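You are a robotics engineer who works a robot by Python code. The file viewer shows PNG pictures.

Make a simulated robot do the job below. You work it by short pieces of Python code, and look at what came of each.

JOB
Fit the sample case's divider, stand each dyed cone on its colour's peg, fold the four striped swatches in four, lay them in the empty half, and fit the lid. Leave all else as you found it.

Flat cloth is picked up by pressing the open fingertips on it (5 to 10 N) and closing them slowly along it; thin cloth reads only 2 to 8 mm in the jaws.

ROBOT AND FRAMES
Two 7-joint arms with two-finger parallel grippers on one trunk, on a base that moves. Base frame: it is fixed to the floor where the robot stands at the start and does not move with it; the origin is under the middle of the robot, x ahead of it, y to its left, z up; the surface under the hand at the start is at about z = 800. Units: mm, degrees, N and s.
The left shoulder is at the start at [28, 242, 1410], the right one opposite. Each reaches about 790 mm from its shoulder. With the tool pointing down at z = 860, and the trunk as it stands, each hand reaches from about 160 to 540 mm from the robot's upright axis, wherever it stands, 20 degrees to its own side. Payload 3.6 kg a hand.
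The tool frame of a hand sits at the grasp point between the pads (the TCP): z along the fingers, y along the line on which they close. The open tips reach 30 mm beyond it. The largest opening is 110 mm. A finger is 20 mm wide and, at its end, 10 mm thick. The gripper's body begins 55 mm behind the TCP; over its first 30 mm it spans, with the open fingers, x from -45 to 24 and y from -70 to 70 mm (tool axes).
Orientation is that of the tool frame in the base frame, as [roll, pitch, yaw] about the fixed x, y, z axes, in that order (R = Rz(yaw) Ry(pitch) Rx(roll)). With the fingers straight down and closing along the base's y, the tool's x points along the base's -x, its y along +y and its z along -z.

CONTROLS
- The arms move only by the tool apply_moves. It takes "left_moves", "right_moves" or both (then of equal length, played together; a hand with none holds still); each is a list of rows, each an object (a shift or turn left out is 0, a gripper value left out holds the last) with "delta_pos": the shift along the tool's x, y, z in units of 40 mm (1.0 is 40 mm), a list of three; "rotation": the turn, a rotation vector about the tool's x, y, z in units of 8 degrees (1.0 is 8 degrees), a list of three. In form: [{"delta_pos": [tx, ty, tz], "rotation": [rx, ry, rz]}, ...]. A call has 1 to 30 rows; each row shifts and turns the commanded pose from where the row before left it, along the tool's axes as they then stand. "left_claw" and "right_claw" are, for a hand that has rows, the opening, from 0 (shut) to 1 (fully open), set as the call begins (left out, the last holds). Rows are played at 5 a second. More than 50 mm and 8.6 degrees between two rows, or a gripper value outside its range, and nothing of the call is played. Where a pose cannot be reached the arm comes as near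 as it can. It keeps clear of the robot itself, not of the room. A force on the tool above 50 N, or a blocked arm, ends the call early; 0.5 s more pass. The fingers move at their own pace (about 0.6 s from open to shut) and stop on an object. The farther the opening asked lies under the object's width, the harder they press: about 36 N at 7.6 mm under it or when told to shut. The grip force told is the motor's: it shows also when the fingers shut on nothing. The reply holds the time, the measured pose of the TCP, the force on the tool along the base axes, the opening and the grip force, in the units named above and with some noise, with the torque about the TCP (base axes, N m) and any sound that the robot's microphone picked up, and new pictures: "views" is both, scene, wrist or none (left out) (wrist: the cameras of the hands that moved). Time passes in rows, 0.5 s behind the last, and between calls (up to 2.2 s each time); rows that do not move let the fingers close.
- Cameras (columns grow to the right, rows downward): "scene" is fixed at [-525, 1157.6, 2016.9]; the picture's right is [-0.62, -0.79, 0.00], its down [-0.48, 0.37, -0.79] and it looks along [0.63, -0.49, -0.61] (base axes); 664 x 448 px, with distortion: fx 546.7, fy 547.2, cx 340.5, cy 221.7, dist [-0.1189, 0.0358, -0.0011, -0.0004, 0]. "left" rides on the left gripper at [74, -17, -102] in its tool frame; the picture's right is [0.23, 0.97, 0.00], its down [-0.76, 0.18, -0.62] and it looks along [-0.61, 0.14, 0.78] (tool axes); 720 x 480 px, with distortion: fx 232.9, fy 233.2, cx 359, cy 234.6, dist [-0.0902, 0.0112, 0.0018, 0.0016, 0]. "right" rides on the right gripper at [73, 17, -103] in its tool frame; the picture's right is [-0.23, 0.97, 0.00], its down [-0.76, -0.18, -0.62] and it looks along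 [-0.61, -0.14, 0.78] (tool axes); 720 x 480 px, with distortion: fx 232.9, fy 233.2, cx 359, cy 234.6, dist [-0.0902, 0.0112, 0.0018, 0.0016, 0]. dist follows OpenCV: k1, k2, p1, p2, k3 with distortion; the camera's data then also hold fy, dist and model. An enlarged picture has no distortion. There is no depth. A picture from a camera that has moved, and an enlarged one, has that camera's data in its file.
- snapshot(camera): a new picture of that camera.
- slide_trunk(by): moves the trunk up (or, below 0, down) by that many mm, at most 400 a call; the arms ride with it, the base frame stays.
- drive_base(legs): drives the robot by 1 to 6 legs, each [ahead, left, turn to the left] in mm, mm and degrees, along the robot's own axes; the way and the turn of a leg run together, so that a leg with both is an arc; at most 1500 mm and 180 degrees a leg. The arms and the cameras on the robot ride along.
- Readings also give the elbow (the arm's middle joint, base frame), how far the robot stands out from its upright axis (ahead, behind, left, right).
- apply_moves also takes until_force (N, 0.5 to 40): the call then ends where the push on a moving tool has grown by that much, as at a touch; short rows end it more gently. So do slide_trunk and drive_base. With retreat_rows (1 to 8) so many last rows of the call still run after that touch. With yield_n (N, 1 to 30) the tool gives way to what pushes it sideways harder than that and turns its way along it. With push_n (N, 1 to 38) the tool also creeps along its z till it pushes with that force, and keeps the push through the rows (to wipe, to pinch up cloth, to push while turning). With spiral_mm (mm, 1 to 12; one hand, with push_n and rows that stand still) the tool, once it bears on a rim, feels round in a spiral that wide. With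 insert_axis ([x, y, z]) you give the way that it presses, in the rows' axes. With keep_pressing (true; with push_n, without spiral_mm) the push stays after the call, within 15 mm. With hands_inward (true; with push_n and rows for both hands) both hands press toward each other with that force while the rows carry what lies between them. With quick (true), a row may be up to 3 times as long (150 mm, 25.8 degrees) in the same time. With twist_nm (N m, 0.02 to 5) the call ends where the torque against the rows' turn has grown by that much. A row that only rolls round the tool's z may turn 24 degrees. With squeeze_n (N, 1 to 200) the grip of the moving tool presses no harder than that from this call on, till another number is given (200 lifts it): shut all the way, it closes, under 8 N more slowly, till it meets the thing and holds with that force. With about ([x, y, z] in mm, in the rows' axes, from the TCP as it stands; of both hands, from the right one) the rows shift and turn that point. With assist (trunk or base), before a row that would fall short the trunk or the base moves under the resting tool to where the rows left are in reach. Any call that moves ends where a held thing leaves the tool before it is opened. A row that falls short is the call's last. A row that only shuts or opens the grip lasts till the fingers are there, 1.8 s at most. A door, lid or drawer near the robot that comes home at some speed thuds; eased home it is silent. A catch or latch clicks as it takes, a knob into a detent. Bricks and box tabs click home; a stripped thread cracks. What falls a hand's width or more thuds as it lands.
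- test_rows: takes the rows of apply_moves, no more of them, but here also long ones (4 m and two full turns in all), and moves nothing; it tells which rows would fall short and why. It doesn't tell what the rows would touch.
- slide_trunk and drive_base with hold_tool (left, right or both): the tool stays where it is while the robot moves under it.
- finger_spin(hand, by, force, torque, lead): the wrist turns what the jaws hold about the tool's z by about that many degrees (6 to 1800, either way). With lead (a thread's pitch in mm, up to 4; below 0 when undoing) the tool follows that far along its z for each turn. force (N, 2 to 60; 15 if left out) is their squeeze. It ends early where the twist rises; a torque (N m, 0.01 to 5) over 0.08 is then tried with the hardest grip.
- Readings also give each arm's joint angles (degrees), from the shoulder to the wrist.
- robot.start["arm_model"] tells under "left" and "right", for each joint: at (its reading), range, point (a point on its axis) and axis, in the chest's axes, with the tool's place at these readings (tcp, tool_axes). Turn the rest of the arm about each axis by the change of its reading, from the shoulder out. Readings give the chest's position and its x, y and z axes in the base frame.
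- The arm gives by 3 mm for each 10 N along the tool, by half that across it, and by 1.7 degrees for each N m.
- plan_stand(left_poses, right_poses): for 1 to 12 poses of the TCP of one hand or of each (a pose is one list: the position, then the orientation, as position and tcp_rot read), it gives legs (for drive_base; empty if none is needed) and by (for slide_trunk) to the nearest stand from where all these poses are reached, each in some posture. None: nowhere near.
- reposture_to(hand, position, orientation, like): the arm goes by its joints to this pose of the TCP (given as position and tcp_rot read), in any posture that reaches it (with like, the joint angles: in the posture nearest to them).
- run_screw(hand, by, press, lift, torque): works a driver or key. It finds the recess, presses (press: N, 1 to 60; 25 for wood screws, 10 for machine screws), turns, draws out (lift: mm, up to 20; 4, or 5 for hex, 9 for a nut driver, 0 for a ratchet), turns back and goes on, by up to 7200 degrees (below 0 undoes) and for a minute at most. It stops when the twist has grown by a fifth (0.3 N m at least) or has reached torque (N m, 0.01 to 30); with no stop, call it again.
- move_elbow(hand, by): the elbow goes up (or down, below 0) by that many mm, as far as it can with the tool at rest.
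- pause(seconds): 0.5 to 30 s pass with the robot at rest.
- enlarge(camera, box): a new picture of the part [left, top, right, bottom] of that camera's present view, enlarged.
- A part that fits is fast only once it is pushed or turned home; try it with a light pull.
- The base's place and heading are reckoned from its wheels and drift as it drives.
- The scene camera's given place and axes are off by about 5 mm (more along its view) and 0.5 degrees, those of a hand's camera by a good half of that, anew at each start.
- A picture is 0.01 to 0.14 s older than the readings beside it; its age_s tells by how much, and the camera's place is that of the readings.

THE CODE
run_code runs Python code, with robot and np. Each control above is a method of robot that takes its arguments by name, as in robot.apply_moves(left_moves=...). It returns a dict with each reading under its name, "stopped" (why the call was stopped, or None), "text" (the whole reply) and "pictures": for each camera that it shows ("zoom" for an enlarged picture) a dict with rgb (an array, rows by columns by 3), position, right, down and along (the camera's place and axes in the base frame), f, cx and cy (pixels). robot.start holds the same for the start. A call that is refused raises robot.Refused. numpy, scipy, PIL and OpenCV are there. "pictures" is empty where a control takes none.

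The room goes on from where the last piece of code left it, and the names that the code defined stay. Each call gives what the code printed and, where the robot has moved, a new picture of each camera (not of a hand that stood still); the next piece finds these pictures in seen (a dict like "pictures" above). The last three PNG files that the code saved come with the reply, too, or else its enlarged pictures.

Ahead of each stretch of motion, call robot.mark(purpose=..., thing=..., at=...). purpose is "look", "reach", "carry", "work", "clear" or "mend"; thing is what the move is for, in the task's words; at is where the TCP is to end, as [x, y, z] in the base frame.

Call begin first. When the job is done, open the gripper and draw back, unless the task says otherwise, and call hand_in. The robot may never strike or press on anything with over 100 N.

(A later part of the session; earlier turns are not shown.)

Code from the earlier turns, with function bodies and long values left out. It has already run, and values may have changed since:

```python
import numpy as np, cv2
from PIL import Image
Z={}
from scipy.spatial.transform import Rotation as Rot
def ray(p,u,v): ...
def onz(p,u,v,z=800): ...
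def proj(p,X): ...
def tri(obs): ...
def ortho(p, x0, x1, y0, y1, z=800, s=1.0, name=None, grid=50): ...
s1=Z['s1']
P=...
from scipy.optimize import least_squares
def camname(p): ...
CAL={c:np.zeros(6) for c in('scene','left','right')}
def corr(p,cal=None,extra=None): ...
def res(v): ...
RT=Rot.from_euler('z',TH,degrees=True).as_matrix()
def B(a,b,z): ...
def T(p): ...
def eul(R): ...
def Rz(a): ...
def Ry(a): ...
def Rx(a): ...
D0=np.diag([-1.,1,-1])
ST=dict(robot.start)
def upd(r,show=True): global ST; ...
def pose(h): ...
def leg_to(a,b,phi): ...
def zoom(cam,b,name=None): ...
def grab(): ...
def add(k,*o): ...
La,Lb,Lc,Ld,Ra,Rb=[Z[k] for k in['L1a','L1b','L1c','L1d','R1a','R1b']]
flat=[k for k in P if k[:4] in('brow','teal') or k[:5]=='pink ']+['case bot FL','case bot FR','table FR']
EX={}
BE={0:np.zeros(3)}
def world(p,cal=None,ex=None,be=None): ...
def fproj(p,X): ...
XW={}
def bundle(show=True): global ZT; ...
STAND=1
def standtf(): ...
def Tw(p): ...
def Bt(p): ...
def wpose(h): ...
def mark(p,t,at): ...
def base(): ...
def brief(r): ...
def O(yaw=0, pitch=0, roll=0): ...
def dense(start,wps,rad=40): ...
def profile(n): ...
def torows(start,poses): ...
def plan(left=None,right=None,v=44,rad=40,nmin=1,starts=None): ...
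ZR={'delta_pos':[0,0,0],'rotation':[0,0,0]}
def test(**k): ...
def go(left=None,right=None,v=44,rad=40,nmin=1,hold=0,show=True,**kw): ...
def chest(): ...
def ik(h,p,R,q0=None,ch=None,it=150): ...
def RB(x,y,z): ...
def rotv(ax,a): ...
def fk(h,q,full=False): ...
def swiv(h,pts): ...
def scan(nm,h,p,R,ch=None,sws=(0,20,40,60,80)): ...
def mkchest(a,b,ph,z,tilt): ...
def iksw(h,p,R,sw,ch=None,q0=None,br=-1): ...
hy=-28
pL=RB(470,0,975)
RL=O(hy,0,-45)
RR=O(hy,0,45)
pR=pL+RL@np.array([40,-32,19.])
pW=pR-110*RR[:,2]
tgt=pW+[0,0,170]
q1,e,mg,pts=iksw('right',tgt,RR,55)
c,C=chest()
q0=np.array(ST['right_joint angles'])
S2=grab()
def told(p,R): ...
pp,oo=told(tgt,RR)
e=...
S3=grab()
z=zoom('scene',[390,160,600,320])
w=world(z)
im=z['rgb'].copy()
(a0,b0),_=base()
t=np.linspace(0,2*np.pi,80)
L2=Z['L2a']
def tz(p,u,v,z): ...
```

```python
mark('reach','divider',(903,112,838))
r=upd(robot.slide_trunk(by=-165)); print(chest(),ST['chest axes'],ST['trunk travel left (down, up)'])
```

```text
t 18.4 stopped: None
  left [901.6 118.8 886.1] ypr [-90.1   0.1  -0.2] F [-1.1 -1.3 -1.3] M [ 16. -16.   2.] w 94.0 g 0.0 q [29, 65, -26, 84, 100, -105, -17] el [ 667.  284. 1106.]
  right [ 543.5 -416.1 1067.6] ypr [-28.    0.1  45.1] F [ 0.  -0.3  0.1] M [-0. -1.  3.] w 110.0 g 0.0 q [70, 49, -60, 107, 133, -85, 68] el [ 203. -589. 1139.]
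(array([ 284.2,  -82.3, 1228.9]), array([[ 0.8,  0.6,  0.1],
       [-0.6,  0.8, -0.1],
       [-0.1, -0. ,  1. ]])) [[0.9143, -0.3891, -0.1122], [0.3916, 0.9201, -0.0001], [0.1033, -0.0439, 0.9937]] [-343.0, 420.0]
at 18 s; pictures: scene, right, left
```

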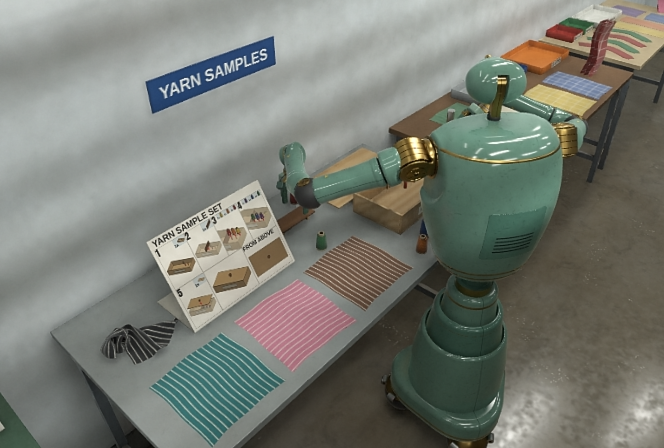

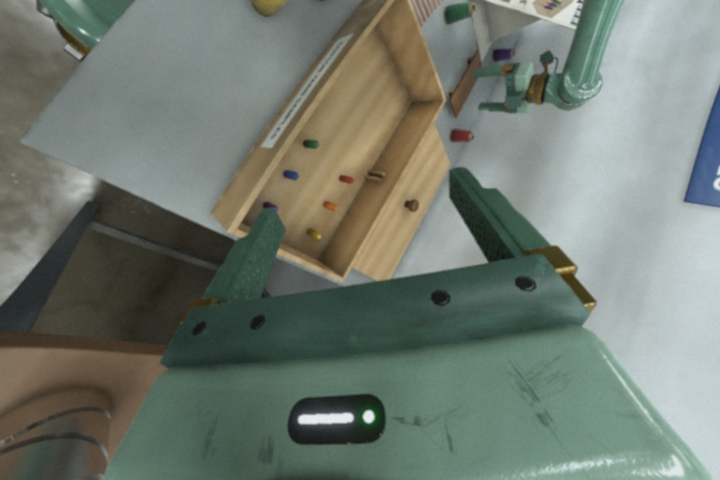

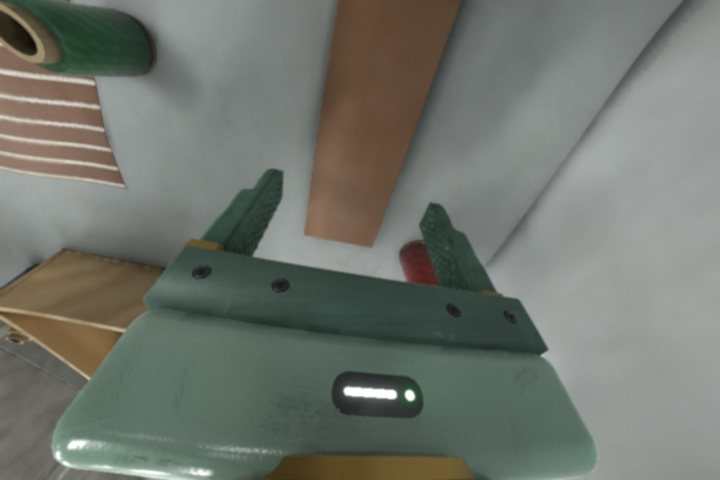

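```python
def toolpts(h,pts):
    p,R=wpose(h); return (p+np.array(pts,float)@R.T)
def draw(z,polys,name,col=(255,0,0),im=None,closed=True):
    w=world(z); im=z['rgb'].copy() if im is None else im
    for P_ in polys:
        uv=np.atleast_2d(proj(w,np.array(P_,float)@RT.T))
        if len(uv)==1: cv2.drawMarker(im,tuple(int(round(a)) for a in uv[0]),col,0,9,1)
        else: cv2.polylines(im,[np.round(uv*16).astype(np.int32)],closed,col,1,cv2.LINE_AA,4)
    if name: Image.fromarray(im).save(name+'.png')
    return im
def fingers(h):
    w=ST[h+'_gripper_width']/2
    return [toolpts(h,[(10,s*w,30),(-10,s*w,30),(-10,s*w,-20),(10,s*w,-20)]) for s in(1,-1)]+[toolpts(h,[(10,s*w,30),(10,s*(w+10),30)]) for s in(1,-1)]
GN=10
def hz(h,b,name=None):
    global GN
    z=zoom(h,b,name); z['grp']=(STAND,h,round(ST['time'],1)); return z
S4=grab()
z=hz('left',[220,130,490,310]); Z['L4']=z
draw(z,fingers('left')+[[(870,53.5,821.5),(934,53.5,821.5),(934,255,821.5),(870,255,821.5)]],'z0')
z=hz('right',[220,130,520,330]); Z['R4']=z
draw(z,fingers('right'),'z1')
Z['R4b']=hz('right',[430,10,610,160],'z2')
```

```text
at 18 s; pictures: z0.png, z1.png, z2.png
```

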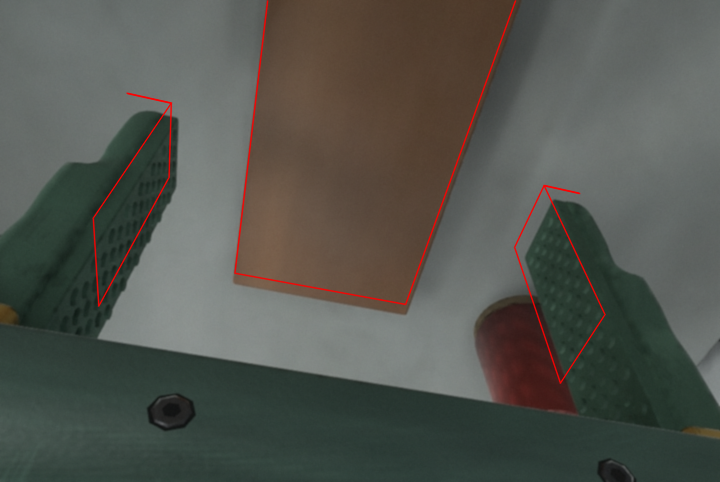

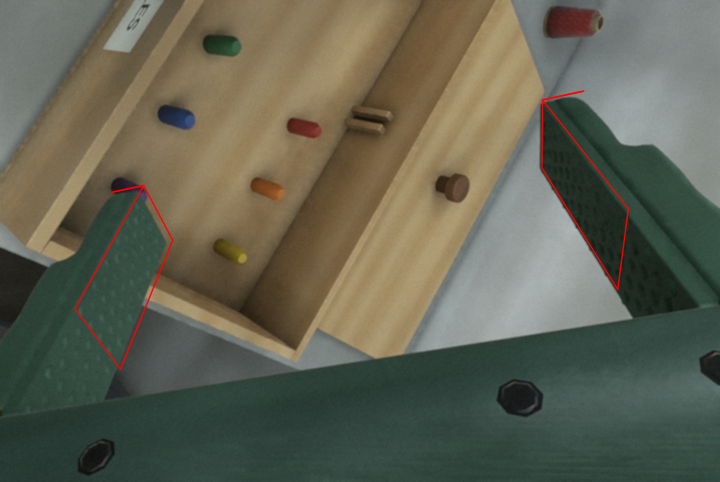

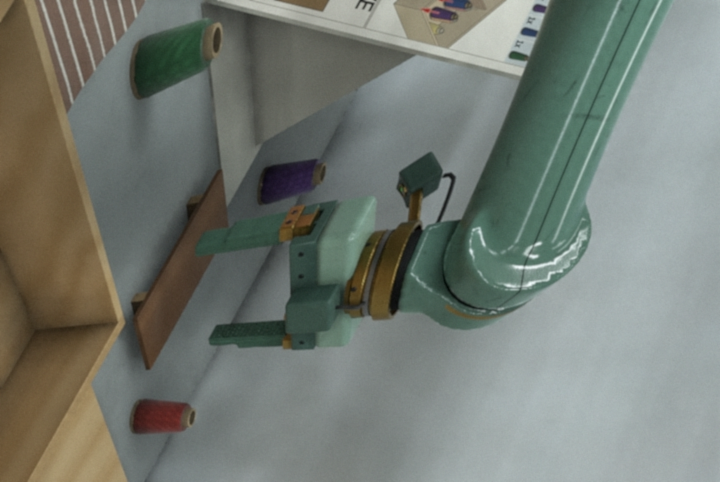

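```python
FIX=[]
def addfix(h,z,obs):
    p,R=pose(h); w=ST[h+'_gripper_width']/2
    for (sx,sy),uv in obs.items(): FIX.append((z,p+R@np.array([10*sx,sy*w,30.]),np.array(uv,float)))
addfix('left',Z['L4'],{(1,-1):(178,117),(-1,-1):(177,187),(1,1):(552,200),(-1,1):(526,258)})
addfix('right',Z['R4'],{(1,-1):(143,187),(-1,-1):(170,240),(1,1):(543,100),(-1,1):(541,167)})
import inspect
def bundle(show=True):
    global ZT
    names=[k for k in P if len(P[k])>1]
    gs=sorted({p['grp'] for k in names for p,_,_ in P[k] if 'grp' in p}); ss=sorted({g[0] for g in gs}-{0})
    pics={id(p):p for k in names for p,_,_ in P[k]}
    X0=np.array([tri([(world(p),u,w) for p,u,w in P[k]])[0] for k in names])
    n0=19+6*len(gs)+3*len(ss)
    def un(v):
        cal={'scene':v[:6],'left':v[6:12],'right':v[12:18]}
        ex={g:v[19+6*i:25+6*i] for i,g in enumerate(gs)}; o=19+6*len(gs)
        be={s:v[o+3*i:o+3*i+3] for i,s in enumerate(ss)}
        return cal,ex,be
    cache={}
    def res(v):
        key=v[:n0].tobytes()
        if key not in cache:
            if len(cache)>500: cache.clear()
            cal,ex,be=un(v); cache[key]=({i:world(p,cal,ex,be) for i,p in pics.items()},np.concatenate([(fproj(corr(z,cal),x)-uv)/2. for z,x,uv in FIX]))
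        W,fx=cache[key]; X=v[n0:].reshape(-1,3); r=list(fx)
        for k,x in zip(names,X):
            for p,u,w in P[k]: r+=list((fproj(W[id(p)],x)-[u,w])/max(1.0,min(2.5,p['f']/400)))
            if k in flat: r.append((x[2]-v[18]-(1.5 if k[:4] in('brow','teal','pink') else 0))/1.0)
        r+=list(v[:6]/[5,5,8,.5,.5,.5])+list(v[6:18]/([3,3,3,.3,.3,.3]*2))+[(v[18]-800)/2]
        r+=list(v[19:19+6*len(gs)]/([2.5,2.5,2.5,.3,.3,.3]*len(gs)))+list(v[19+6*len(gs):n0]/([15,15,1.5]*len(ss)))
        return np.array(r)
    v0=np.r_[CAL['scene'],CAL['left'],CAL['right'],800,np.concatenate([EX.get(g,np.zeros(6)) for g in gs]),np.concatenate([BE.get(s,np.zeros(3)) for s in ss]),X0.ravel()]
    s=least_squares(res,v0,loss='soft_l1',x_scale='jac',max_nfev=30); v=s.x
    cal,ex,be=un(v); CAL.update(cal);EX.update(ex);BE.update(be);ZT=v[18]
    with np.printoptions(precision=2):
        print('cost',s.cost,'zt',ZT,'fix',s.fun[:2*len(FIX)]*2);[print(k,x) for d in(CAL,EX,BE) for k,x in d.items()]
    for k,x in zip(names,v[n0:].reshape(-1,3)):
        XW[k]=x
        if show: print(k,T(x),tri([(world(p),u,w) for p,u,w in P[k]])[1])
L4,R4,R4b,R3=Z['L4'],Z['R4'],Z['R4b'],Z['R3a']
S4['left']['grp']=L4['grp'];S4['right']['grp']=R4['grp'];S2['left']['grp']=L2['grp']
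add('div near left',(L2,435,28)); add('div far left',(L2,538,63),(R3,182,238)); add('div far right',(L2,457,359),(L4,407,314),(R4b,148,369),(R3,114,353)); add('div near right',(L2,388,344),(L4,233,281))
add('red top',(L2,513,408),(R4b,192,416),(R3,152,392)); add('green top',(L2,160,113),(R4b,216,40),(R3,131,100)); add('brown BR',(L2,181,286),(S4['left'],126,187),(R3,12,165))
add('purple top',(R4b,322,172),(R3,262,191))
add('case bot FL',(L2,69,371),(S4['left'],65,250))
add('lid FL',(L2,330,405),(s1,217,247)); add('lid BL',(L2,529,443),(s1,87,185),(R3,111,453))
add('case top BL',(R4b,124,323),(R3,59,320))
add('green peg',(R4,238,47));add('blue peg',(R4,191,122));add('red peg',(R4,319,130));add('orange peg',(R4,282,192));add('yellow peg',(R4,243,258))
add('rib BL',(R4,390,117));add('rib BR',(R4,381,130));add('knob',(R4,460,188))
add('case top BR',(R4,296,363),(Z['f'],292,466))
bundle()
```

```text
cost 43.4861116518525 zt 799.9481115849858 fix [ 1.39 -1.07 -0.48  2.38  0.66 -2.5  -3.53  0.63 -0.8  -1.39  1.6   0.35
 -0.77 -0.1   0.48  0.92]
scene [-0.24 -1.2   4.45  0.28 -0.28 -0.25]
left [-0.32 -2.16 -0.03  0.12  0.35 -0.08]
right [-1.59 -3.12  3.16 -0.18 -0.36  0.08]
(0, 'left', 0) [0.42 0.26 1.53 0.22 0.11 0.03]
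(0, 'right', 0) [-0.84 -0.09 -2.04 -0.11  0.45  0.  ]
(1, 'left', 1) [ 2.42  1.29 -0.2   0.1  -0.22  0.24]
(1, 'right', 1) [-1.68 -0.02 -1.85  0.04 -0.05 -0.04]
(1, 'left', 2) [-1.87  0.58  0.58  0.03  0.01  0.04]
(1, 'left', 18.4) [ 0.41  0.51  0.51  0.05  0.12 -0.06]
(1, 'right', 3) [ 0.49 -0.12 -0.66 -0.1   0.   -0.22]
(1, 'right', 18.4) [ 0.23 -3.31  2.12 -0.14 -0.1  -0.15]
0 [0. 0. 0.]
1 [-1.22  2.94 -0.85]
case top FL [557.1 -59.8 884.2] [1.4, 0.3, 1.1]
case bot FL [557.5 -59.4 800.5] [1.8, 0.5, 1.4, 1.0, 0.9]
case top BL [775.  -59.  884.7] [1.8, 1.3, 0.7, 0.5, 0.7]
case top FR [ 559.6 -477.3  886.5] [1.4, 0.8, 0.3, 0.4, 2.3]
orange top [449.6 -37.5 864.4] [0.3, 0.4, 0.2]
blue top [ 494.  -125.2  863.2] [0.6, 0.6]
yellow top [ 459.8 -212.3  865.2] [0.0, 0.0]
green top [722.5 174.5 862.6] [0.8, 0.5, 0.3, 0.3, 0.2, 0.3]
red top [984.8  38.4 863.9] [2.1, 2.5, 1.1, 1.6, 0.4, 1.1]
red peg [ 715.3 -313.   839.2] [0.1, 1.3, 0.7, 0.2, 0.9]
orange peg [ 715.8 -370.8  838.4] [0.9, 1.1, 1.1, 0.4, 0.8]
div near right [865.9  51.5 819.3] [0.3, 1.3, 0.7, 0.3, 1.1]
div far right [931.   52.5 820.2] [0.4, 0.8, 0.7, 0.4, 1.0, 0.6, 0.6]
brown BR [682.9  53.  800.3] [0.9, 0.6, 0.6, 0.9, 1.0, 1.1, 0.8]
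card top left [ 888.2  710.1 1064.5] [0.2, 0.2]
card bot left [732.4 709.7 808.4] [0.3, 0.3]
brown FR [420.1  53.2 801.3] [0.0, 0.0]
brown FL [418.  312.2 801.6] [0.6, 0.6]
pink FR [412.5 359.3 801.5] [0.2, 0.2]
pink FL [424.  619.5 801.3] [0.1, 0.1]
pink BR [672.2 344.6 801.5] [0.1, 0.1]
pink BL [684.  605.  801.9] [0.1, 0.1]
teal BR [681.6 654.  801. ] [0.1, 0.1]
case bot FR [ 559.1 -478.2  801.8] [0.4, 0.5, 0.3]
div near left [865.  249.8 821.2] [0.5, 0.5, 0.1]
div far left [929.3 250.4 821.7] [0.3, 0.5, 0.2, 0.9]
card rear R [932.6 291.1 801.5] [0.4, 0.4]
green peg [ 619.  -313.4  838.3] [0.8, 1.2, 0.2, 0.4]
blue peg [ 619.4 -371.6  838.3] [0.2, 0.7, 0.7, 0.7]
purple peg [ 619.5 -429.6  838. ] [0.2, 0.4, 0.5]
yellow peg [ 717.4 -429.5  837.9] [0.5, 1.0, 0.5]
rib BL [ 765.3 -261.1  850.1] [0.3, 0.4, 0.8, 0.5]
rib BR [ 765.4 -274.7  849.9] [0.2, 0.7, 0.5, 0.4]
knob [ 932.2 -239.9  838.4] [1.3, 0.5, 1.0]
table FR [ 383.2 -497.4  799.2] [1.5, 0.2, 0.8, 0.7]
purple top [974.5 381.6 865.3] [0.3, 0.3]
lid FL [818.2 -28.2 815.6] [0.3, 0.3]
lid BL [1036.   -28.   812.2] [0.3, 0.9, 1.2]
case top BR [ 782.8 -480.1  882.7] [0.4, 0.4]
at 18 s; pictures: none, as the robot has not moved
```

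```python
def own(p):
    return world(p,ex={})
def tzh(p,u,v,z): return T(onz(own(p),u,v,z))
A=[tzh(L4,*q,820.5) for q in[(233,281),(407,314),(266,0),(520,0)]];print(A)
mid=(A[0]+A[1])/2; mid2=(A[2]+A[3])/2
e1=A[2]-A[0];e2=A[3]-A[1]; ang=np.degrees(np.arctan2(-(e1[0]+e2[0]),e1[1]+e2[1]));print(mid,ang)
g=np.array([mid[0]-np.tan(np.radians(ang))*60,mid[1]+60,838]);print(g)
mark('reach','divider',g)
r=go(left=[(g+[0,0,12],O(-90+ang)),(g,O(-90+ang))],v=20,left_claw=0.8)
r=upd(robot.apply_moves(left_moves=[ZR]*3,left_claw=0.3,views='wrist'))
```

```text
[array([865.5,  52.6, 820.5]), array([931.1,  51.9, 820.5]), array([865.4, 149.4, 820.5]), array([930.5, 165. , 820.5])]
[898.3  52.3 820.5] 0.18149493536148503
[898.1 112.3 838. ]
t 19.5 stopped: None
  left [898.5 111.3 836.7] ypr [-90.    0.    0.4] F [-1.3 -1.2 -1.2] M [ 15. -18.   2.] w 88.0 g 0.1 q [27, 60, -27, 79, 93, -98, -21] el [ 661.  269. 1080.]
  right [ 542.  -416.1 1067.1] ypr [-28.    0.2  45.1] F [0.3 0.2 0. ] M [-5.  1.  4.] w 110.0 g 0.0 q [70, 48, -60, 107, 133, -85, 68] el [ 201. -589. 1139.]
  # left joints allow a turn about the tool's z of: [150.0, -190.0]
t 20.6 stopped: None
  left [898.7 112.3 836.6] ypr [-89.8  -0.1   0.3] F [-1.1 -1.3 -1.5] M [ 15. -17.   3.] w 65.0 g 35.7 q [27, 60, -27, 79, 93, -98, -21] el [ 660.  270. 1080.]
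  right [ 542.2 -416.2 1066.9] ypr [-28.    0.2  45.1] F [ 0.3  0.2 -0.3] M [-1.  0.  4.] w 110.0 g 0.0 q [70, 48, -60, 107, 133, -85, 68] el [ 201. -589. 1139.]
  # left joints allow a turn about the tool's z of: [150.0, -190.0]
at 21 s; pictures: scene, left
```

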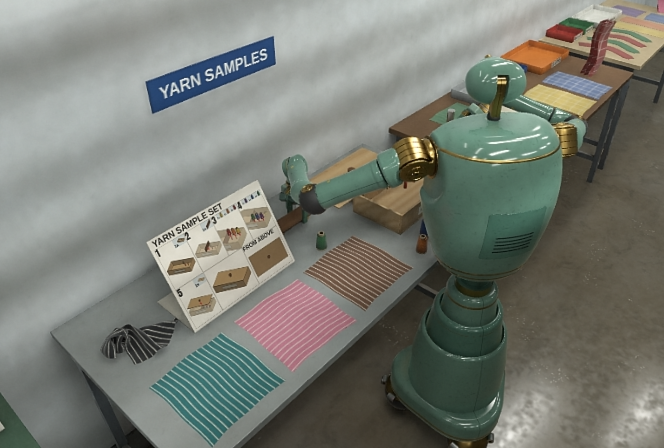

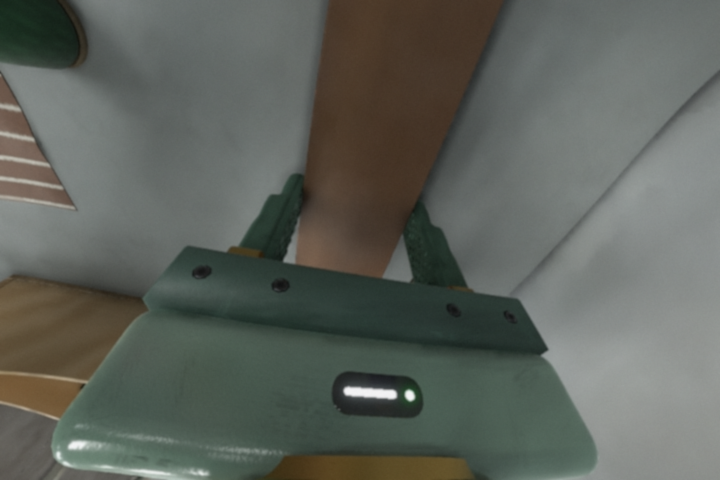

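```python
p0,R0=wpose('left')
W=[(p0+[0,0,70],R0),(p0+[-40,-50,135],O(-82,0,-6)),(pL,RL)]
t=test(left=W)
if 'fall short' not in t:
    mark('carry','divider',pL)
    r=go(left=W,v=40,rad=60)
```

```text
17 rows: every row is in reach
t 24.6 stopped: None
  left [ 633.2 -336.2  975.9] ypr [-27.9   0.3 -45.1] F [-0.6  0.7 -0.5] M [-19.  -3.   3.] w 65.0 g 36.0 q [48, 22, -47, 101, 94, -86, 87] el [ 668.   56. 1018.]
  right [ 542.2 -416.3 1066.8] ypr [-28.    0.2  45.1] F [ 0.2 -0.3  0.2] M [-2.  1.  7.] w 110.0 g 0.1 q [70, 48, -60, 107, 133, -85, 68] el [ 201. -589. 1139.]
  # left joints allow a turn about the tool's z of: [260.0, -80.0]
at 25 s; pictures: scene, left
```

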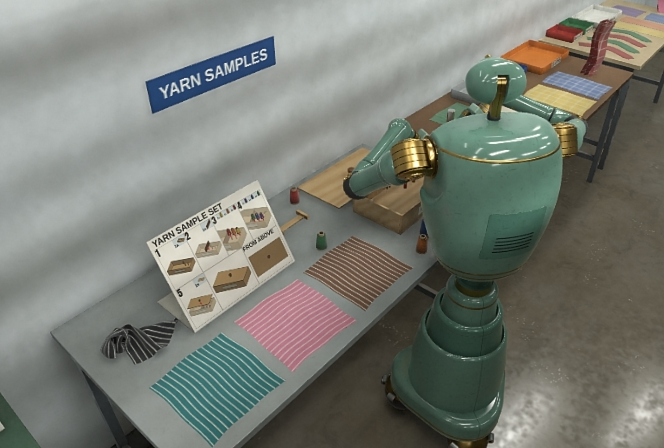

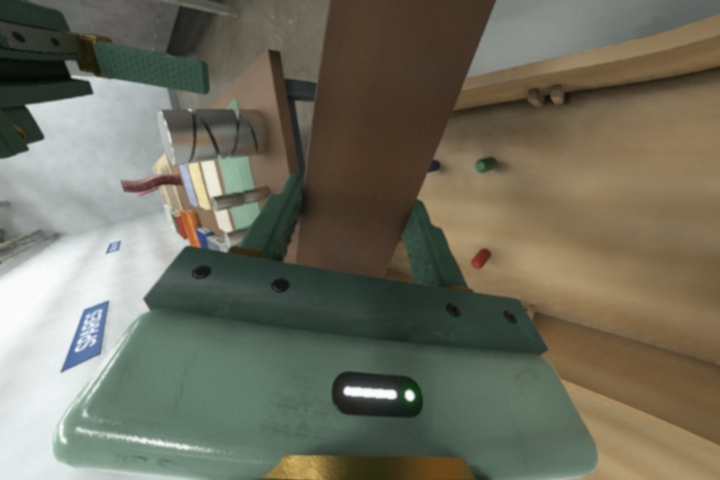

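```python
def snap(h,name=None):
    r=robot.snapshot(camera=h); p=r['pictures'][h]; p['cam']=h
    if h!='scene': p['grp']=(STAND,h,round(ST['time'],1))
    if name: Image.fromarray(p['rgb']).save(name+'.png')
    return p
L5=snap('left'); R5=snap('right')
def board(h='left'):
    return [toolpts(h,[(-60,y,z),(140,y,z),(140,y,z+6),(-60,y,z+6)]) for y in(-32.5,32.5) for z in[16]]
draw(R5,board(),'z0')
Z['R5']=hz('right',[200,0,520,300],'z1')
```

```text
at 25 s; pictures: z0.png, z1.png
```

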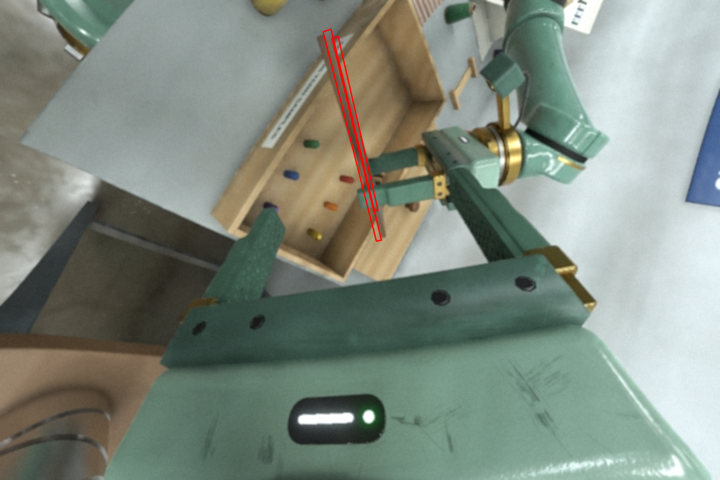

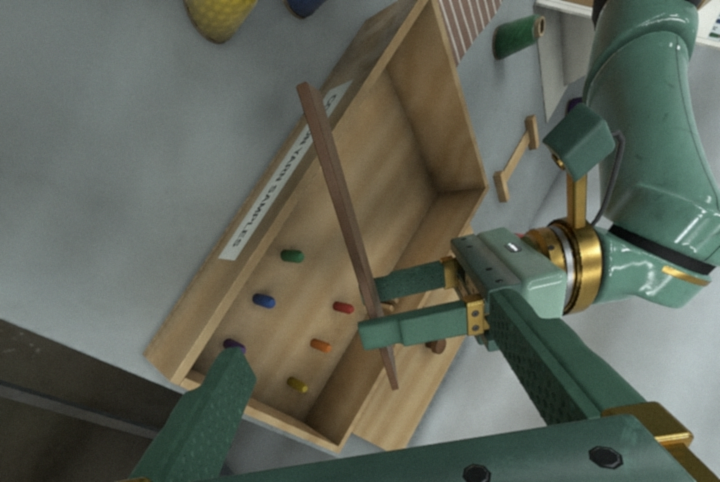

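```python
def onplane(p,u,v,p0,n,f=own):
    o,d=ray(f(p),u,v); o=T(o); d=T(d); return o+d*((p0-o)@n)/(d@n)
pl,Rl=wpose('left')
E=[onplane(Z['R5'],*q,pl-32.5*Rl[:,1],Rl[:,1]) for q in[(297,86),(310,82),(393,390),(399,388)]]
print([Rl.T@(e-pl) for e in E])
n=(E[0]+E[1])/2; f=(E[2]+E[3])/2; print(np.linalg.norm(n-f))
xr=(n-f)/np.linalg.norm(n-f); zr=Rl[:,1]-xr*(xr@Rl[:,1]); zr/=np.linalg.norm(zr); Rr=np.stack([xr,np.cross(zr,xr),zr],1)
pr=(n+f)/2
print(pr,Rl.T@(pr-pl),Rot.from_matrix(Rr@D0.T).as_euler('ZYX',degrees=True))
Z['R5b']=hz('right',[300,15,400,95],'z0');Z['R5c']=hz('right',[340,170,440,250],'z1')
```

```text
[array([137.5, -32.5,  26.6]), array([137.4, -32.5,  20.2]), array([-57.4, -32.5,  14.1]), array([-56.4, -32.5,   8.9])]
194.68184415526554
[ 581.2 -348.6  986.8] [ 40.3 -32.5  17.4] [-25.4  -2.2  44.9]
at 25 s; pictures: z0.png, z1.png
```

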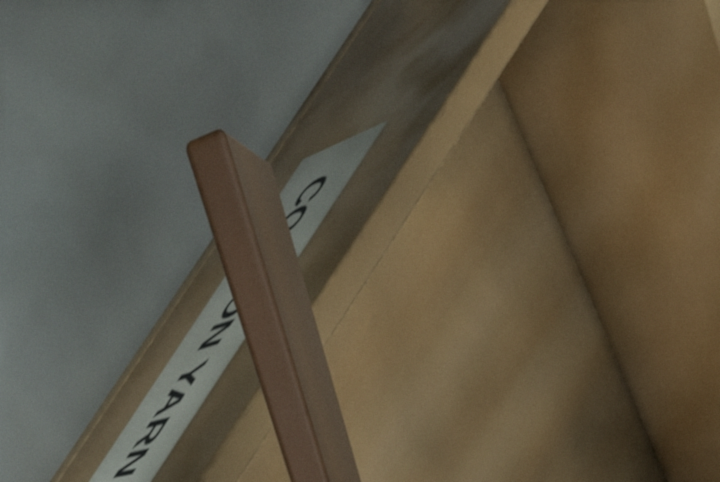

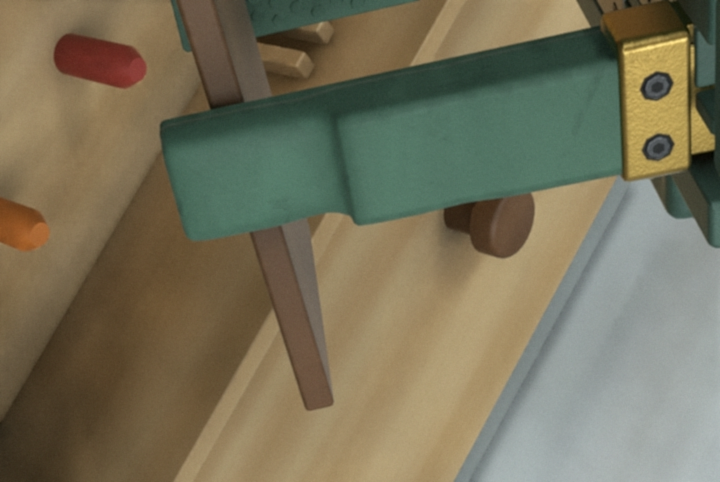

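```python
cam=T(own(Z['R5'])['position']); k=199/np.linalg.norm(n-f)
pr2=cam+(pr-cam)*k; print(pr2)
gR=pr2+Rr[:,2]*2
W=[(gR-45*Rr[:,2],Rr),(gR,Rr)]
t=test(right=W,v=25)
if 'fall short' not in t:
    mark('reach','divider',gR)
    r=go(right=W,v=25,right_claw=0.36)
    R6=snap('right'); L6=snap('left')
    draw(R6,fingers('right')+[toolpts('right',[(100,3,-2),(-100,3,-2),(-100,-3,-2),(100,-3,-2)])],'z0')
```

```text
[ 584.1 -346.8  983.2]
6 rows: every row is in reach
t 26.4 stopped: None
  left [ 633.3 -335.8  975.4] ypr [-27.9   0.3 -45.1] F [-0.4  1.  -0.5] M [-21.  -2.   2.] w 65.0 g 36.1 q [48, 22, -47, 101, 94, -86, 87] el [ 668.   56. 1018.]
  right [ 585.  -345.3  980.8] ypr [-25.6  -2.4  44.9] F [-0.1  0.   0.2] M [-3. -1.  2.] w 40.1 g 0.0 q [61, 36, -64, 104, 114, -76, 65] el [ 248. -554. 1084.]
  # right joints allow a turn about the tool's z of: [150.0, -250.0]
at 26 s; pictures: scene, right, z0.png
```

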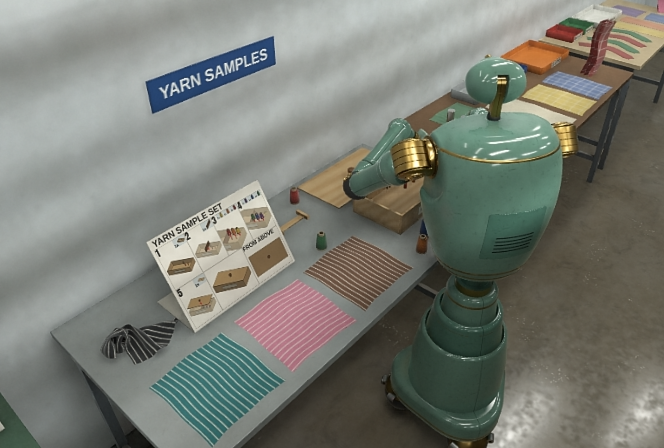

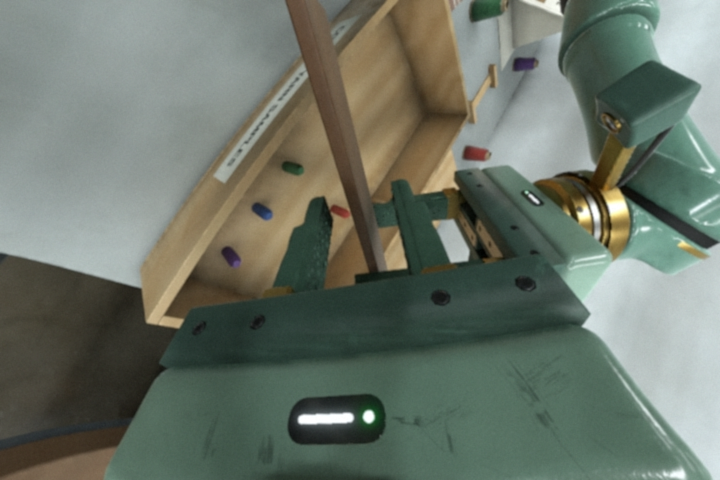

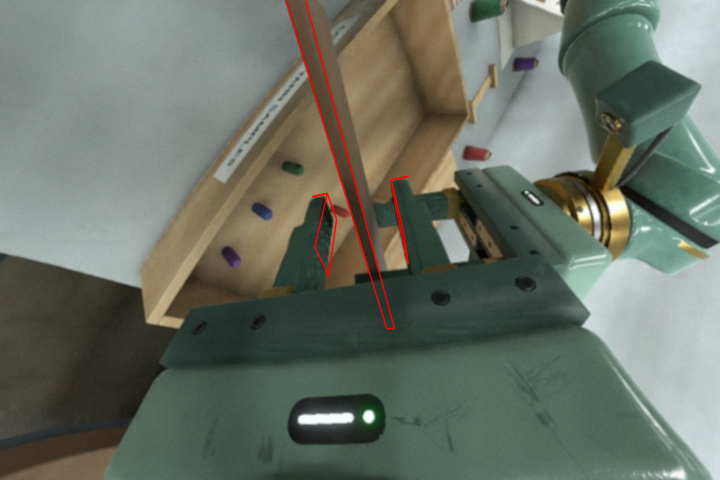

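```python
r=upd(robot.apply_moves(right_moves=[ZR]*4,right_claw=0.0))
CAMT={}
for h,pic in(('left',L6),('right',R6)):
    p,R=wpose(h); w=own(pic); CAMT[h]=dict(pic=pic,pos=R.T@(T(w['position'])-p),ax=[R.T@T(w[k]) for k in('right','down','along')])
def vcam(h,p,R):
    c=CAMT[h]; q=dict(c['pic']); q['position']=p+R@c['pos']
    for k,a in zip(('right','down','along'),c['ax']): q[k]=R@a
    return q
pts=[(568,-268,850),(772,-268,850),(568,-268,886),(772,-268,886),(568,-268,950),(772,-268,950)]
for p,R in[((700,-70,975),O(-28,0,-45)),((700,-70,965),O(-45,15,-25)),((690,-90,960),O(-60,30,-10)),((680,-100,960),O(-75,35,0))]:
    print(p,proj(vcam('left',np.array(p,float),R),pts).round().tolist())
```

```text
t 27.5 stopped: None
  left [ 633.  -336.3  974.9] ypr [-28.    0.4 -45.2] F [-0.4 -0.9 -2.2] M [-24.   7.  -4.] w 65.0 g 35.3 q [48, 22, -47, 101, 94, -86, 87] el [ 668.   56. 1017.]
  right [ 584.7 -346.2  981.6] ypr [-25.3  -2.6  45.2] F [0.6 1.6 1.8] M [  3. -12.  24.] w 5.1 g 35.6 q [61, 36, -64, 104, 114, -76, 64] el [ 248. -555. 1083.]
  # right joints allow a turn about the tool's z of: [150.0, -250.0]
(700, -70, 975) [[306.0, 89.0], [329.0, 232.0], [282.0, 87.0], [310.0, 239.0], [230.0, 84.0], [271.0, 255.0]]
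(700, -70, 965) [[233.0, 114.0], [328.0, 232.0], [210.0, 125.0], [315.0, 249.0], [160.0, 152.0], [288.0, 283.0]]
(690, -90, 960) [[213.0, 128.0], [351.0, 211.0], [197.0, 152.0], [345.0, 232.0], [164.0, 200.0], [331.0, 274.0]]
(680, -100, 960) [[225.0, 150.0], [375.0, 200.0], [215.0, 176.0], [372.0, 223.0], [196.0, 230.0], [366.0, 267.0]]
at 28 s; pictures: scene, right
```

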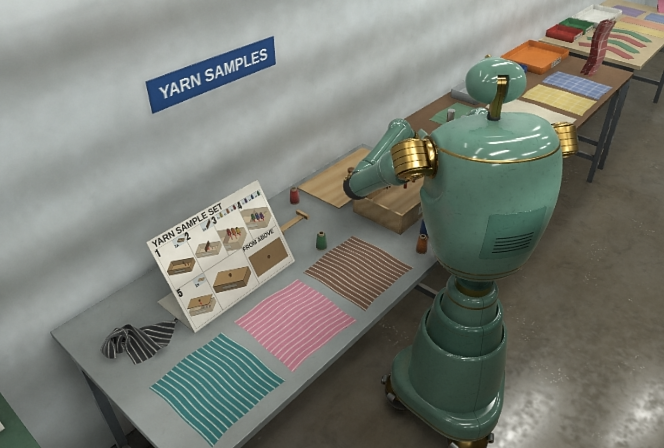

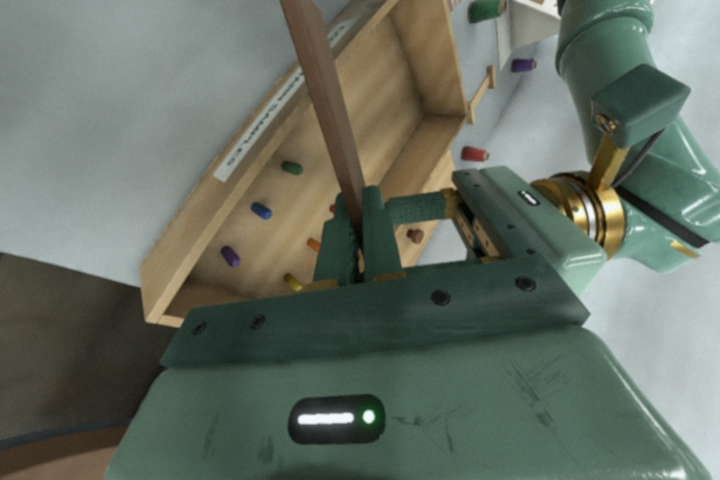

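```python
pl,Rl=wpose('left')
mark('clear','divider',(700,-60,980))
r=upd(robot.apply_moves(left_moves=[ZR]*2,left_claw=0.8),False)
def go2(left,right,dl=0,dr=0,v=44,rad=40,vr=None,show=True,dry=False,hold=0,**kw):
    L=[ZR]*dl+plan(left=left,v=v,rad=rad)['left_moves']; Rr_=[ZR]*dr+plan(right=right,v=vr or v,rad=rad)['right_moves']
    n=max(len(L),len(Rr_))+hold; L+=[ZR]*(n-len(L)); Rr_+=[ZR]*(n-len(Rr_))
    if dry:
        t=robot.test_rows(left_moves=L[:30],right_moves=Rr_[:30])['text']; print(n,t); return 'fall short' not in t
    k=int(np.ceil(n/30)); c=int(np.ceil(n/k))
    for i in range(0,n,c):
        r=upd(robot.apply_moves(left_moves=L[i:i+c],right_moves=Rr_[i:i+c],**kw),show and i+c>=n)
        if r['stopped']: brief(r); break
    return r
WL=[(pl-55*Rl[:,2],Rl),((700,-60,990),O(-28,0,-45))]
WR=[((666,-268,968),O(0))]
if go2(WL,WR,dr=5,vr=32,dry=True):
    mark('carry','divider',(666,-268,968))
    r=go2(WL,WR,dr=5,vr=32)
```

```text
16 every row is in reach
t 32.0 stopped: None
  left [700.2 -60.  990.4] ypr [-27.6  -0.2 -44.8] F [-0.4  0.8  0.2] M [-17.  -1.   2.] w 88.0 g 0.0 q [10, 71, -12, 122, 126, -76, 56] el [ 637.  321. 1120.]
  right [ 665.6 -267.4  968.2] ypr [ 0.1 -0.1 -0.1] F [ 0.1  0.3 -0.2] M [-4. -0.  1.] w 5.1 g 35.9 q [86, -2, -89, 75, 114, -108, 76] el [ 430. -435. 1170.]
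  # left joints allow a turn about the tool's z of: [280.0, -120.0]
  # right joints allow a turn about the tool's z of: [130.0, -260.0]
at 32 s; pictures: scene, right, left
```

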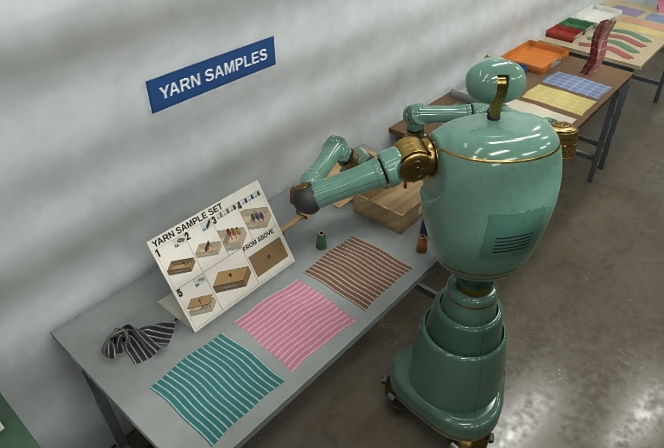

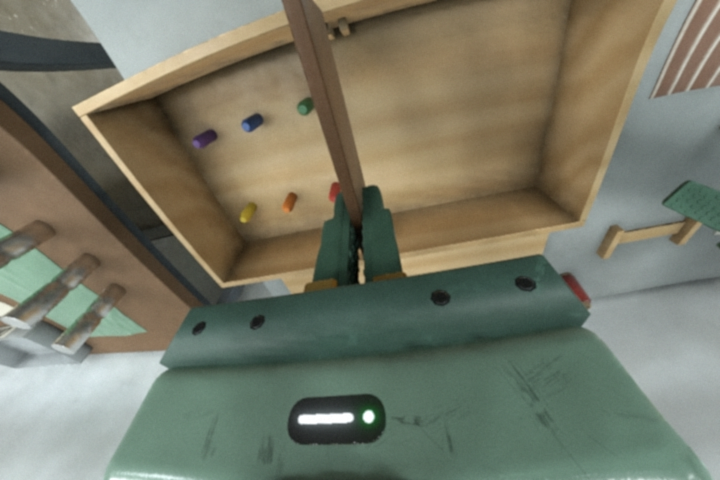

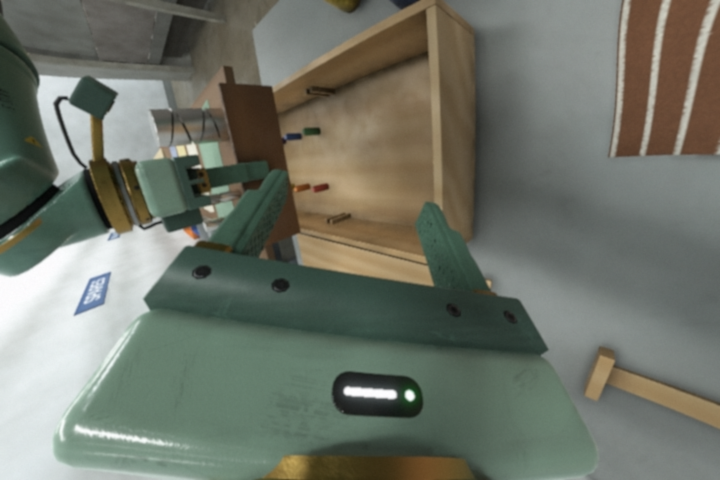

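```python
L7=snap('left'); R7=snap('right')
Z['L7a']=hz('left',[205,55,355,135],'z0'); Z['L7b']=hz('left',[255,180,375,260],'z1'); Z['R7a']=hz('right',[270,0,390,80],'z2')
```

```text
at 32 s; pictures: z0.png, z1.png, z2.png
```

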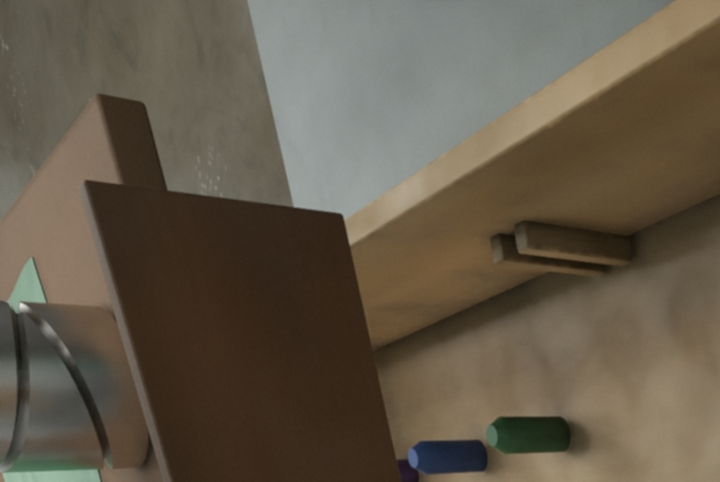

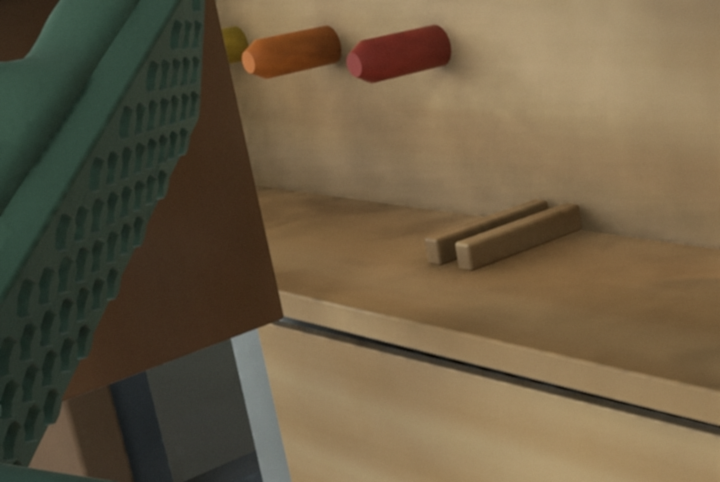

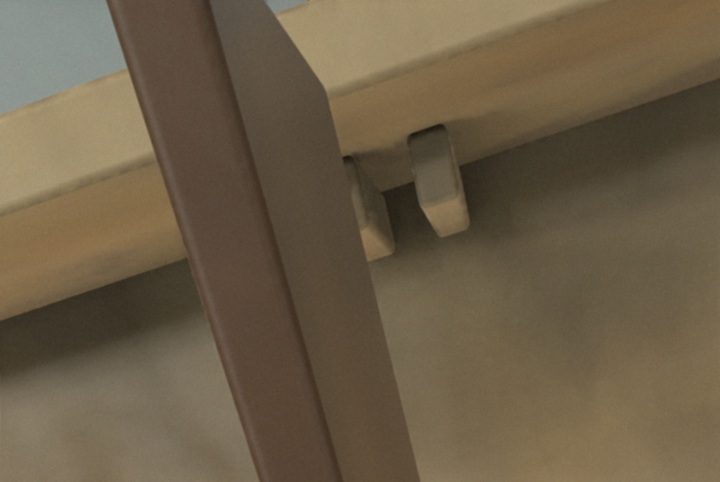

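```python
Z['R7b']=hz('right',[60,70,380,300],'z0'); Z['R7c']=hz('right',[400,0,700,250],'z1'); Z['L7c']=hz('left',[200,0,500,260],'z2')
```

```text
at 32 s; pictures: z0.png, z1.png, z2.png
```

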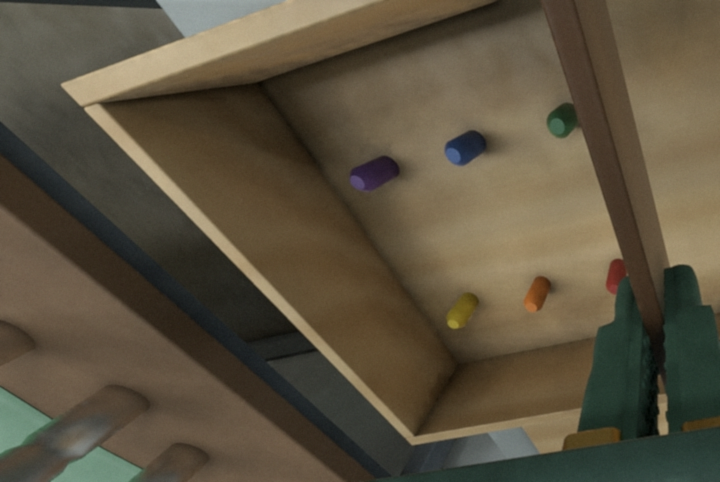

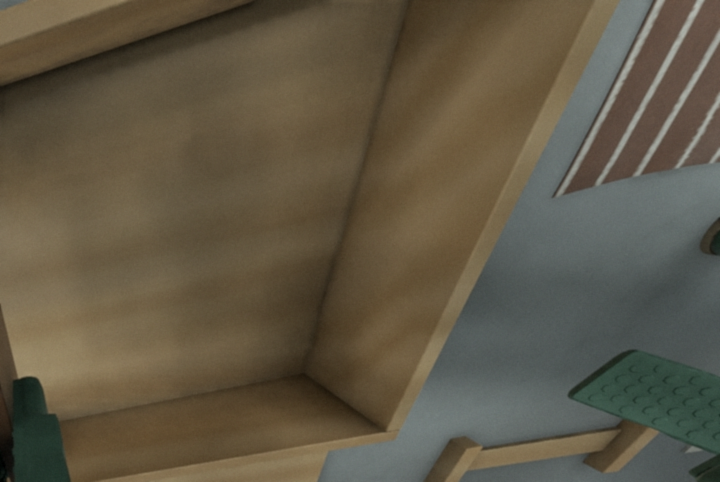

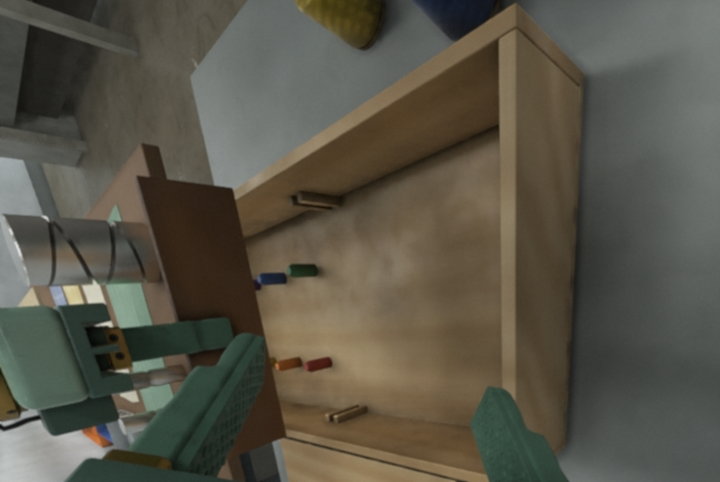

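```python
La7,Lb7,Lc7,Ra7,Rb7,Rc7=[Z[k] for k in['L7a','L7b','L7c','R7a','R7b','R7c']]
add('rib FL',(La7,522,239),(Ra7,433,163),(Lc,353,272)); add('rib FR',(La7,497,250),(Lc,250,328))
add('rib BL',(Lb7,464,255)); add('rib BR',(Lb7,433,251))
add('green peg',(La7,492,435),(Rb7,556,126)); add('blue peg',(La7,413,458),(Rb7,453,156)); add('purple peg',(Rb7,357,183)); add('yellow peg',(Rb7,453,323))
add('orange peg',(Lb7,249,62),(Rb7,532,306)); add('red peg',(Lb7,355,66))
add('case top FR',(Rb7,61,85)); P['case top BR']=[(Rb7,412,445),(R4,296,363)]; add('case top BL',(Rc7,397,437)); add('case top FL',(Lc7,517,3)); add('case bot FL',(Lc7,584,78)); add('brown BR',(Rc7,555,197))
add('floor BL',(Rc7,304,375),(Lb,258,308)); add('floor FL',(Lc7,0,0)); P.pop('floor FL'); add('floor FR',(Rb7,261,82),(La,214,238)); add('floor BR',(Rb7,458,365),(R4,243,314))
add('board near bot',(La7,343,213),(Ra7,328,92))
bundle(False)
for k in XW:
    if k[:3] in('rib','cas','flo','boa') or 'peg' in k: print(k,T(XW[k]),tri([(world(p),u,w) for p,u,w in P[k]])[1])
```

```text
cost 58.421210691005626 zt 800.2964762870143 fix [ 1.78 -1.23 -0.26  2.13  0.28 -2.36 -3.93  0.62 -0.91 -1.49  1.45  0.37
 -0.48 -0.08  0.68  0.98]
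scene [-0.11 -1.35  3.79  0.29 -0.28 -0.28]
left [-0.6  -2.12 -0.27  0.12  0.46 -0.12]
right [-1.84 -3.    3.29 -0.12 -0.27  0.06]
(0, 'left', 0) [ 0.33  0.09  1.73  0.15  0.   -0.  ]
(0, 'right', 0) [-0.74  0.09 -2.01 -0.21  0.28  0.01]
(1, 'left', 1) [ 0.66  1.55 -0.26  0.03 -0.38  0.17]
(1, 'right', 1) [-1.61 -0.   -1.76  0.04 -0.02  0.01]
(1, 'left', 2) [-3.06  0.48  0.88  0.05  0.01  0.06]
(1, 'left', 18.4) [-0.29  0.37  0.47  0.05  0.15 -0.08]
(1, 'right', 3) [ 0.17  0.15 -0.92 -0.13 -0.01 -0.2 ]
(1, 'right', 18.4) [ 0.13 -3.22  1.59 -0.09 -0.06 -0.14]
(1, 'left', 32.0) [2.03 1.91 0.24 0.13 0.21 0.02]
(1, 'right', 32.0) [ 1.18 -2.48 -0.72  0.01  0.04 -0.05]
0 [0. 0. 0.]
1 [-0.02  2.81 -0.85]
case top FL [556.9 -60.2 884.9] [1.9, 0.5, 0.9, 1.0]
case bot FL [558.5 -59.9 800.7] [2.3, 0.7, 1.3, 0.7, 0.9, 1.0]
case top BL [773.8 -59.1 886. ] [1.7, 1.5, 0.6, 0.2, 1.0, 1.3]
case top FR [ 559.6 -476.4  888. ] [1.6, 0.6, 0.6, 0.6, 2.6, 0.4]
red peg [ 715.7 -312.9  839.8] [0.3, 1.6, 0.5, 0.1, 1.1, 0.6]
orange peg [ 715.6 -370.6  839.6] [0.9, 1.4, 0.9, 0.4, 0.9, 0.2, 0.6]
case bot FR [ 559.7 -478.   803. ] [0.3, 0.5, 0.2]
green peg [ 619.4 -313.8  839.6] [0.5, 1.3, 0.0, 0.3, 0.3, 0.7]
blue peg [ 619.9 -371.8  839.5] [0.4, 0.8, 0.8, 0.5, 0.2, 0.6]
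purple peg [ 620.2 -429.7  839.3] [0.7, 0.5, 0.5, 0.8]
yellow peg [ 716.4 -429.1  839.5] [0.2, 1.4, 0.5, 0.9]
rib BL [ 765.1 -261.1  851.1] [0.2, 0.4, 1.0, 0.4, 0.7]
rib BR [ 765.3 -274.7  851. ] [0.3, 0.6, 0.5, 0.6, 0.4]
case top BR [ 779.5 -479.1  885.4] [0.2, 0.2]
rib FL [ 569.4 -262.6  851.3] [0.6, 0.4, 0.3]
rib FR [ 569.7 -276.1  851.1] [0.2, 0.2]
floor BL [768.3 -67.4 809.9] [0.2, 0.2]
floor FR [ 569.2 -455.9  824.5] [0.9, 0.9]
floor BR [ 770.8 -469.6  812.1] [1.0, 1.0]
board near bot [ 568.2 -269.6  906.6] [0.2, 0.2]
at 32 s; pictures: none, as the robot has not moved
```

```python
P.pop('board near bot'); P.pop('floor FR')
def rayT(p,u,v,f=None):
    o,d=ray((f or world)(p),u,v); return T(o),T(d)
def fitboard(corn,edges,x0,tcp):
    cs=[(rayT(p,u,v),c) for p,u,v,c in corn]; es=[(rayT(p,u,v),c) for p,u,v,c in edges]
    def res(x):
        R=Rot.from_euler('ZYX',x[3:6],degrees=True).as_matrix(); r=[]; h=np.array([x[6]/2,2.8,x[7]/2])
        for (o,d),c in cs:
            X=x[:3]+R@(h*c); e=X-o; r+=list((e-d*(e@d))/0.5)
        for (o,d),c in es:
            X=x[:3]+R@(h*[0,c[0],c[1]]); nn=np.cross(d,R[:,0]); r.append((X-o)@nn/np.linalg.norm(nn)/0.3)
        r+=[(x[6]-200)/3,(x[7]-66)/1,(tcp-x[:3])@R[:,1]/0.7,x[5]/1.]
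        return r
    s=least_squares(res,x0); print(np.round(s.fun,1)); return s.x
pr,Rr=wpose('right'); tcp=pr+T(EX[Ra7['grp']][:3])
xb=fitboard([(La7,343,213,(-1,1,-1)),(Ra7,328,92,(-1,1,-1)),(Lb7,283,318,(1,1,-1)),(La7,86,181,(-1,1,1))],
 [(Ra7,107,0,(-1,1)),(Ra7,258,482,(-1,1)),(Ra7,208,0,(1,1)),(Ra7,343,482,(1,1)),(Ra7,418,482,(1,-1)),(Rb7,542,0,(-1,1)),(Rb7,628,282,(-1,1)),(Rb7,665,260,(1,-1)),(La7,398,482,(1,-1)),(Lb7,215,0,(1,-1))],[667,-270,938,0,0,0,200,66],tcp)
with np.printoptions(precision=2): print(xb,tcp)
```

```text
[ 0.5 -0.5  0.6 -0.5 -0.6  0.1  0.  -0.1  0.2  0.  -0.3  0.8 -0.7 -0.5
 -0.3  0.5  0.5  0.4 -0.7 -1.1 -2.   1.1 -0.2 -0.7  3.1 -0.7]
[ 668.12 -272.92  938.08   -0.35    0.81   -0.66  199.33   65.31] [ 667.46 -270.41  967.48]
at 32 s; pictures: none, as the robot has not moved
```

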